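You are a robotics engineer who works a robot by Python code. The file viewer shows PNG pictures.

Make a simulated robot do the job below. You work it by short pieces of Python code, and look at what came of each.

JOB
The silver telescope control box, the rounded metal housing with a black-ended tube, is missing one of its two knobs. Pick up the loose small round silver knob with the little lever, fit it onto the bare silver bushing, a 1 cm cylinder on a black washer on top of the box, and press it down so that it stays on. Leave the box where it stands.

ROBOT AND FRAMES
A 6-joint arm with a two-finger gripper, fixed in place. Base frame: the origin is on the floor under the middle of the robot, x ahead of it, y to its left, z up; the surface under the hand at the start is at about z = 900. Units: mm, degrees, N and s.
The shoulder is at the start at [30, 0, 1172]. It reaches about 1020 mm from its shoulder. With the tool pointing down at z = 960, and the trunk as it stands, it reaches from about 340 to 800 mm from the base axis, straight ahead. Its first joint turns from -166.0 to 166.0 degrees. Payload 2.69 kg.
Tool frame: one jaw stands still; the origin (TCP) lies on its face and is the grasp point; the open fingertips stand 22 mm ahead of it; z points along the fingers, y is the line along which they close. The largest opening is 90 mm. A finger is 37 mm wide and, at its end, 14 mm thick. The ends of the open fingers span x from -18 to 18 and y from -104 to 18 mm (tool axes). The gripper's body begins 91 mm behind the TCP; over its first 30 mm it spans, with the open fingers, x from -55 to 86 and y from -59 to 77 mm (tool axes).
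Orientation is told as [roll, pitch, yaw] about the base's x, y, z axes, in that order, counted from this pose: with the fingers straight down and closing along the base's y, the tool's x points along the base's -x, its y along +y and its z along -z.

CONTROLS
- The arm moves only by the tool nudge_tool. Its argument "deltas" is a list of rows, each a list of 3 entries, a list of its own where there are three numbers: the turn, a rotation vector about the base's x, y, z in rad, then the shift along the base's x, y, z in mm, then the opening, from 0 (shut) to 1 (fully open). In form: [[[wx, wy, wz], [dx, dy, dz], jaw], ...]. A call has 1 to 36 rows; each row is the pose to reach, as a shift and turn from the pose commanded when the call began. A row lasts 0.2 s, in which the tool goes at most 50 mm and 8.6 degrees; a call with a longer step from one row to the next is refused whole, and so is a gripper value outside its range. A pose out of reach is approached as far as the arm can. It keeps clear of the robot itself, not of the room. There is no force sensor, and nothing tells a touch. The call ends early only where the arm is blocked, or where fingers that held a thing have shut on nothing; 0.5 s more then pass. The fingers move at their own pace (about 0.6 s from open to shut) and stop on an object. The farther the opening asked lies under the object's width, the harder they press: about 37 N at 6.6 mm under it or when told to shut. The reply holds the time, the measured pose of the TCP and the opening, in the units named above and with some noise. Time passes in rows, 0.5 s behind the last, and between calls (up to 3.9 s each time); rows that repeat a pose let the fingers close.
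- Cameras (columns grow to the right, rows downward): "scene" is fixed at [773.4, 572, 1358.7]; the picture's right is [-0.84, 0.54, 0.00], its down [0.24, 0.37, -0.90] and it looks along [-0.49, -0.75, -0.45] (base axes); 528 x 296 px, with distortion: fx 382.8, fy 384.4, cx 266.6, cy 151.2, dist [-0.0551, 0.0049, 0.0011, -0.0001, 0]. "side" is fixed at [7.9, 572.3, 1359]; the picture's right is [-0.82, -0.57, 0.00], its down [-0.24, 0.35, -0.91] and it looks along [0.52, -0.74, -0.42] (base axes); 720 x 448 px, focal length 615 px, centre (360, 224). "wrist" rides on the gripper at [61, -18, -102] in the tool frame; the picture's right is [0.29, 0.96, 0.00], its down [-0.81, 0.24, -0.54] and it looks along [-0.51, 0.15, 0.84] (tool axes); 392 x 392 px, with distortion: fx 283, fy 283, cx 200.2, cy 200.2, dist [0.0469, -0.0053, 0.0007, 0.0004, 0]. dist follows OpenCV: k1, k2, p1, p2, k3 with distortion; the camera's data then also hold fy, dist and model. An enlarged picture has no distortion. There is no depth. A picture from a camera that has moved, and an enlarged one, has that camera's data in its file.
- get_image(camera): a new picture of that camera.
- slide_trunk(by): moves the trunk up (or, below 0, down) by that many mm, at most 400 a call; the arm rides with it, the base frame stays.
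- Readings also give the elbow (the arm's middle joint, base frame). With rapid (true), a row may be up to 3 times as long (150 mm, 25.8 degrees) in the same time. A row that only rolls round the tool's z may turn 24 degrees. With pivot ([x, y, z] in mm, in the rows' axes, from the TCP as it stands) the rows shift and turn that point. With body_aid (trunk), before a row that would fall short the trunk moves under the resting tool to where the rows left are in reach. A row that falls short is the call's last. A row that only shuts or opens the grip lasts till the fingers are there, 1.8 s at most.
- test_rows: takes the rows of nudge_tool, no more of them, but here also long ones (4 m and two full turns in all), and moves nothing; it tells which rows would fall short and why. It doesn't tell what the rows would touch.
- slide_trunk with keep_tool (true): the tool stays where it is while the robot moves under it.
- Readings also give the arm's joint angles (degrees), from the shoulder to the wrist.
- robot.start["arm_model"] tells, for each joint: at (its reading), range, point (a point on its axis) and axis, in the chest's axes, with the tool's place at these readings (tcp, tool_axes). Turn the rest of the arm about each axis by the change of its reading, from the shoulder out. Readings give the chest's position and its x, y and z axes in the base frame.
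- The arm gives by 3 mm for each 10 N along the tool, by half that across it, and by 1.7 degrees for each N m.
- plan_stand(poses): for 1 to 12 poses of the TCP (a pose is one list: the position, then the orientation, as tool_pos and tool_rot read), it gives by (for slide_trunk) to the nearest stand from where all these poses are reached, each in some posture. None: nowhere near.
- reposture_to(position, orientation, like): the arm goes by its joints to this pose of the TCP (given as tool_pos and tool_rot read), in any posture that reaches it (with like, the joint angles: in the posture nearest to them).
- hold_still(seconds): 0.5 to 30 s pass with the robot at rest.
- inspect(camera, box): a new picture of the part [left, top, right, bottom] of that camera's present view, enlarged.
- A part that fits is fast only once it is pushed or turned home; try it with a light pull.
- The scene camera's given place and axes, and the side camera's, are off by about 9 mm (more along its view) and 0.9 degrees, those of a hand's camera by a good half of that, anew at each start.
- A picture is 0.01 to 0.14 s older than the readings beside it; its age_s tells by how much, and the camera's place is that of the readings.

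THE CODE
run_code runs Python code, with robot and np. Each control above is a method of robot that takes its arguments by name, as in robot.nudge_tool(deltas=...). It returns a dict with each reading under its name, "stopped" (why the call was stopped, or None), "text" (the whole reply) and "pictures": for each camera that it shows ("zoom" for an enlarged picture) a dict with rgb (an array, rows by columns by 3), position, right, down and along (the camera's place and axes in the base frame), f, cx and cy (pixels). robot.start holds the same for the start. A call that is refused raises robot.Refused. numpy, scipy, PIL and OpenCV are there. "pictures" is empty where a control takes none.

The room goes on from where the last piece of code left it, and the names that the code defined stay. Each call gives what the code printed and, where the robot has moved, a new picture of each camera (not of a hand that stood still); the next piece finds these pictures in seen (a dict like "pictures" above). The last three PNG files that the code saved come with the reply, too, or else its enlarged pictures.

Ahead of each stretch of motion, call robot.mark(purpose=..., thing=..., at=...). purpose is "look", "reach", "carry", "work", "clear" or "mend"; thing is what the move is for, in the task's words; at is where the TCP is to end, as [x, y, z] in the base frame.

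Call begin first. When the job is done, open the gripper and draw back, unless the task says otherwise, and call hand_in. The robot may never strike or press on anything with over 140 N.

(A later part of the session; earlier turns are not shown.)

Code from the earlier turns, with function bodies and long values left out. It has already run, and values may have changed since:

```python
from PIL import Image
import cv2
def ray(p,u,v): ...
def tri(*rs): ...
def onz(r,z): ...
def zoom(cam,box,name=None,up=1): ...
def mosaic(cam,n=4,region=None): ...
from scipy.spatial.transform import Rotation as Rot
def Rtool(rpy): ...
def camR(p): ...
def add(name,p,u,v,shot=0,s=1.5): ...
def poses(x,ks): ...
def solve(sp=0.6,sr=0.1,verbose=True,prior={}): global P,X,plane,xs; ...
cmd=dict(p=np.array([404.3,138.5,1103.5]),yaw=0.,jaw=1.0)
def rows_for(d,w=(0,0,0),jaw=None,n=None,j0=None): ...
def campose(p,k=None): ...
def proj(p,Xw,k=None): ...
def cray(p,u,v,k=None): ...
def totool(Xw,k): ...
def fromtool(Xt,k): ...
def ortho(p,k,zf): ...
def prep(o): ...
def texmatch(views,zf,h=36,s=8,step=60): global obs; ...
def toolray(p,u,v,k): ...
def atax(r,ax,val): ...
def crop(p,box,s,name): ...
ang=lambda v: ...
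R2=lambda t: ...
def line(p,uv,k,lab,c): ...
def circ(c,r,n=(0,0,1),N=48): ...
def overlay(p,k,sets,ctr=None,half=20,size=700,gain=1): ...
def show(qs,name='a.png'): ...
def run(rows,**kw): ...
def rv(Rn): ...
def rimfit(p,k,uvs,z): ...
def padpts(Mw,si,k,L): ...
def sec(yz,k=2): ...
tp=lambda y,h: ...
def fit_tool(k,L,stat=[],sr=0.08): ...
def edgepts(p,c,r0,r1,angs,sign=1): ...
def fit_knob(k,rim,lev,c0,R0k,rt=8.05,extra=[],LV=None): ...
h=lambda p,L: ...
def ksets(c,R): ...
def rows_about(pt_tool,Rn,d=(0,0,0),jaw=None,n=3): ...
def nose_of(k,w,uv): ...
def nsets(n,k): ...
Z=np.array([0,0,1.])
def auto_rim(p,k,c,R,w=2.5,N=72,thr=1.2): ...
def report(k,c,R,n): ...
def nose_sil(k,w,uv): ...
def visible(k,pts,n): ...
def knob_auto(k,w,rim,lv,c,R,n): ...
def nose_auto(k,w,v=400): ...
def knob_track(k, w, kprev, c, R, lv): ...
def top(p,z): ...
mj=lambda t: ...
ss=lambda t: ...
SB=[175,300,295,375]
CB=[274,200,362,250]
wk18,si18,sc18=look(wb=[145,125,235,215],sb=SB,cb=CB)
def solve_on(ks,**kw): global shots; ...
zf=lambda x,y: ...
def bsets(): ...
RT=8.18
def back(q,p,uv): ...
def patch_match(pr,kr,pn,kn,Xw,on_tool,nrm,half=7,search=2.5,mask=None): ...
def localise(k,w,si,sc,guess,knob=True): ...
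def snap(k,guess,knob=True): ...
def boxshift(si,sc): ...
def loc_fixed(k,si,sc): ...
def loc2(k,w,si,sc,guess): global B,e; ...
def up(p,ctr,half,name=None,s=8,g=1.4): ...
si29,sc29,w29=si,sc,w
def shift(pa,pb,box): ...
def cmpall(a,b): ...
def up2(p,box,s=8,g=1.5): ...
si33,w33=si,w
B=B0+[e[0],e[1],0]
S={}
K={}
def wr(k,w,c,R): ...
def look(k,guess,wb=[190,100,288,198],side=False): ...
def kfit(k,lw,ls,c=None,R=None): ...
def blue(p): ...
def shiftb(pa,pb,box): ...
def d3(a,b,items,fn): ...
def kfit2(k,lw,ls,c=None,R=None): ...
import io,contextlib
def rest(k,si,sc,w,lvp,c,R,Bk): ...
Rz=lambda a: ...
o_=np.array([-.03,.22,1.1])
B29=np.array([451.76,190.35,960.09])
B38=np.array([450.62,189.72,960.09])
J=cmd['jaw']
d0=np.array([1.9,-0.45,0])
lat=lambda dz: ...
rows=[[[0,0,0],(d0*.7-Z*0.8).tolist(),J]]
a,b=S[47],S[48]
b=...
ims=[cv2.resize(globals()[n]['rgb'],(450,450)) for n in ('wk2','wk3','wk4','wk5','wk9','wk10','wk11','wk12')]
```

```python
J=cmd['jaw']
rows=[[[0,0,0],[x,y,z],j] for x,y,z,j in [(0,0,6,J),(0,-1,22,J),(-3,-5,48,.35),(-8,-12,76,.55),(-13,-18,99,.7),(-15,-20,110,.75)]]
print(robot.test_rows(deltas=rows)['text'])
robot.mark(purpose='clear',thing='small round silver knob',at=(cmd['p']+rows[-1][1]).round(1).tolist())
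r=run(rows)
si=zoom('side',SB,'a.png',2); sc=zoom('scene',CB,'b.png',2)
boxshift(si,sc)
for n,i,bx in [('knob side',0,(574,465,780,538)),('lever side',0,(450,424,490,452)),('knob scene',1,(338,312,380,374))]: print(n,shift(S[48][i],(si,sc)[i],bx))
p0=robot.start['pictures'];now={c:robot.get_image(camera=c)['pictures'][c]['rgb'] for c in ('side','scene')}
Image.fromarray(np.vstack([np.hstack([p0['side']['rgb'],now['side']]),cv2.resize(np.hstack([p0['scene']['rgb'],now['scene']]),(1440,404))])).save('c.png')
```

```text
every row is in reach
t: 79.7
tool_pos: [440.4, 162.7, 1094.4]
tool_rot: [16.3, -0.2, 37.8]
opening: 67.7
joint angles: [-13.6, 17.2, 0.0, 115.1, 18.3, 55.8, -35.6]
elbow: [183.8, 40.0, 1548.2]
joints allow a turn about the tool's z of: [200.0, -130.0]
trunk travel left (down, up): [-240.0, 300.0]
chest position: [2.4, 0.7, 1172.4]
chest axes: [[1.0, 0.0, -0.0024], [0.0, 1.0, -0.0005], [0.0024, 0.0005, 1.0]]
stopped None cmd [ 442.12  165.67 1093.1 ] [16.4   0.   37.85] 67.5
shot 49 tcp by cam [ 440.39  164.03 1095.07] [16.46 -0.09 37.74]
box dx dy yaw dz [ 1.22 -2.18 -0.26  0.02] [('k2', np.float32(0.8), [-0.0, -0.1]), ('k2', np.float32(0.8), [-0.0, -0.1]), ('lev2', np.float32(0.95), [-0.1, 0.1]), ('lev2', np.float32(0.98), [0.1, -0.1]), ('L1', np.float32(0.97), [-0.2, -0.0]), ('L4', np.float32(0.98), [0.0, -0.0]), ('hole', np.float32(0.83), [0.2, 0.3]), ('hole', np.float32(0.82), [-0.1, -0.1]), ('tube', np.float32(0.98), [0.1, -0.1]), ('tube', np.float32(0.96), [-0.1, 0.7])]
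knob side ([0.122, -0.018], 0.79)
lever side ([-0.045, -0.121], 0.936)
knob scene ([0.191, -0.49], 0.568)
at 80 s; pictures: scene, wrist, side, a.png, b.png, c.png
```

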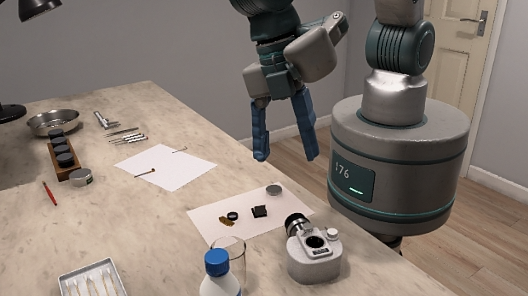

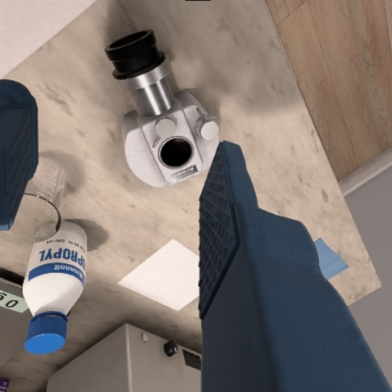

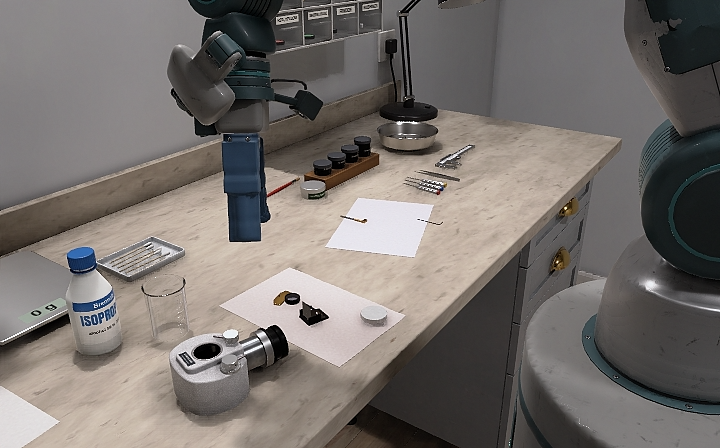

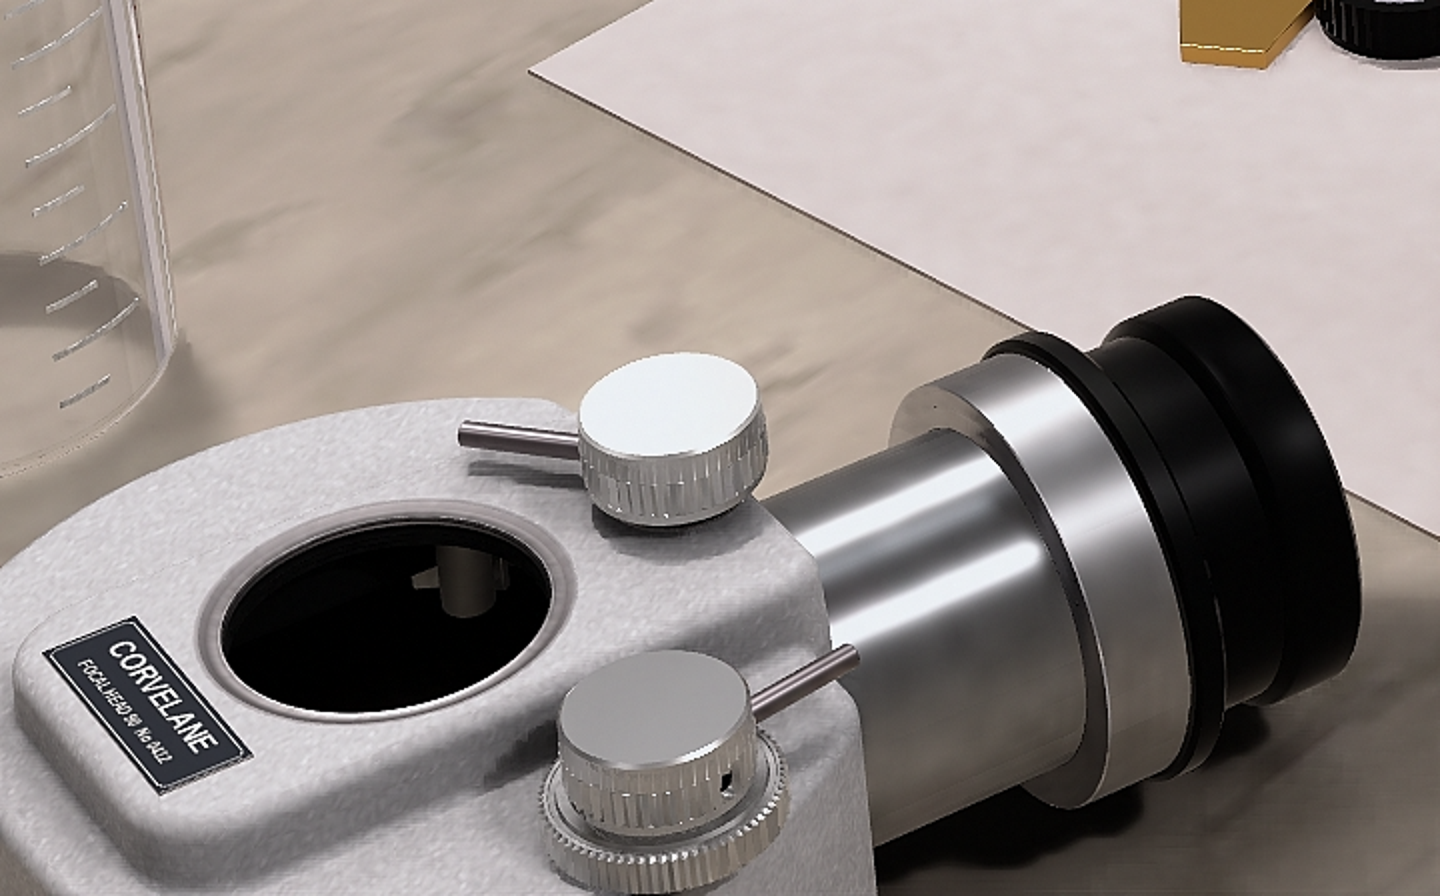

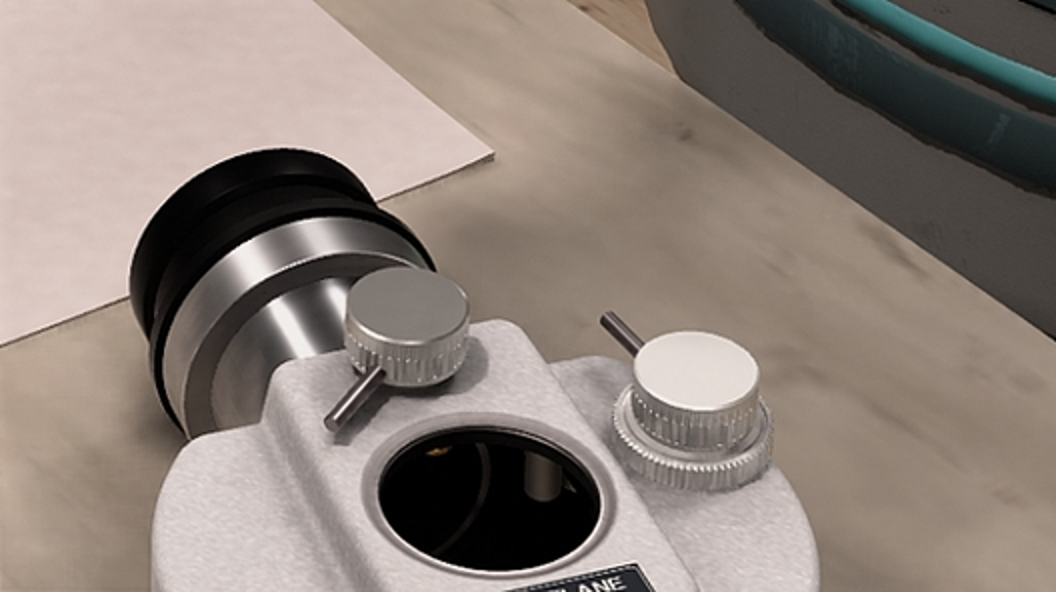

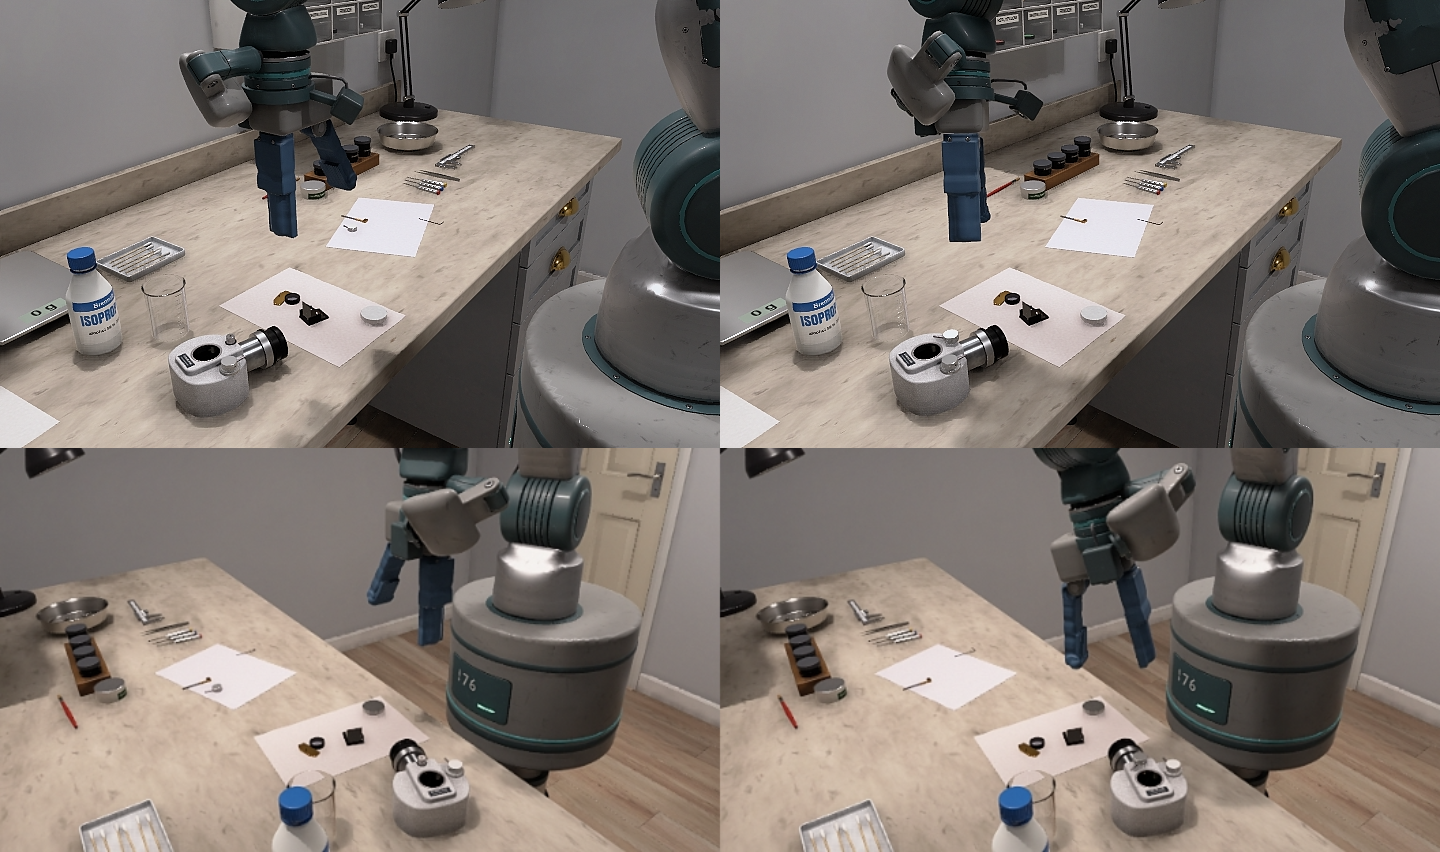

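Request:
hand_in()

```text
Handed in.
```

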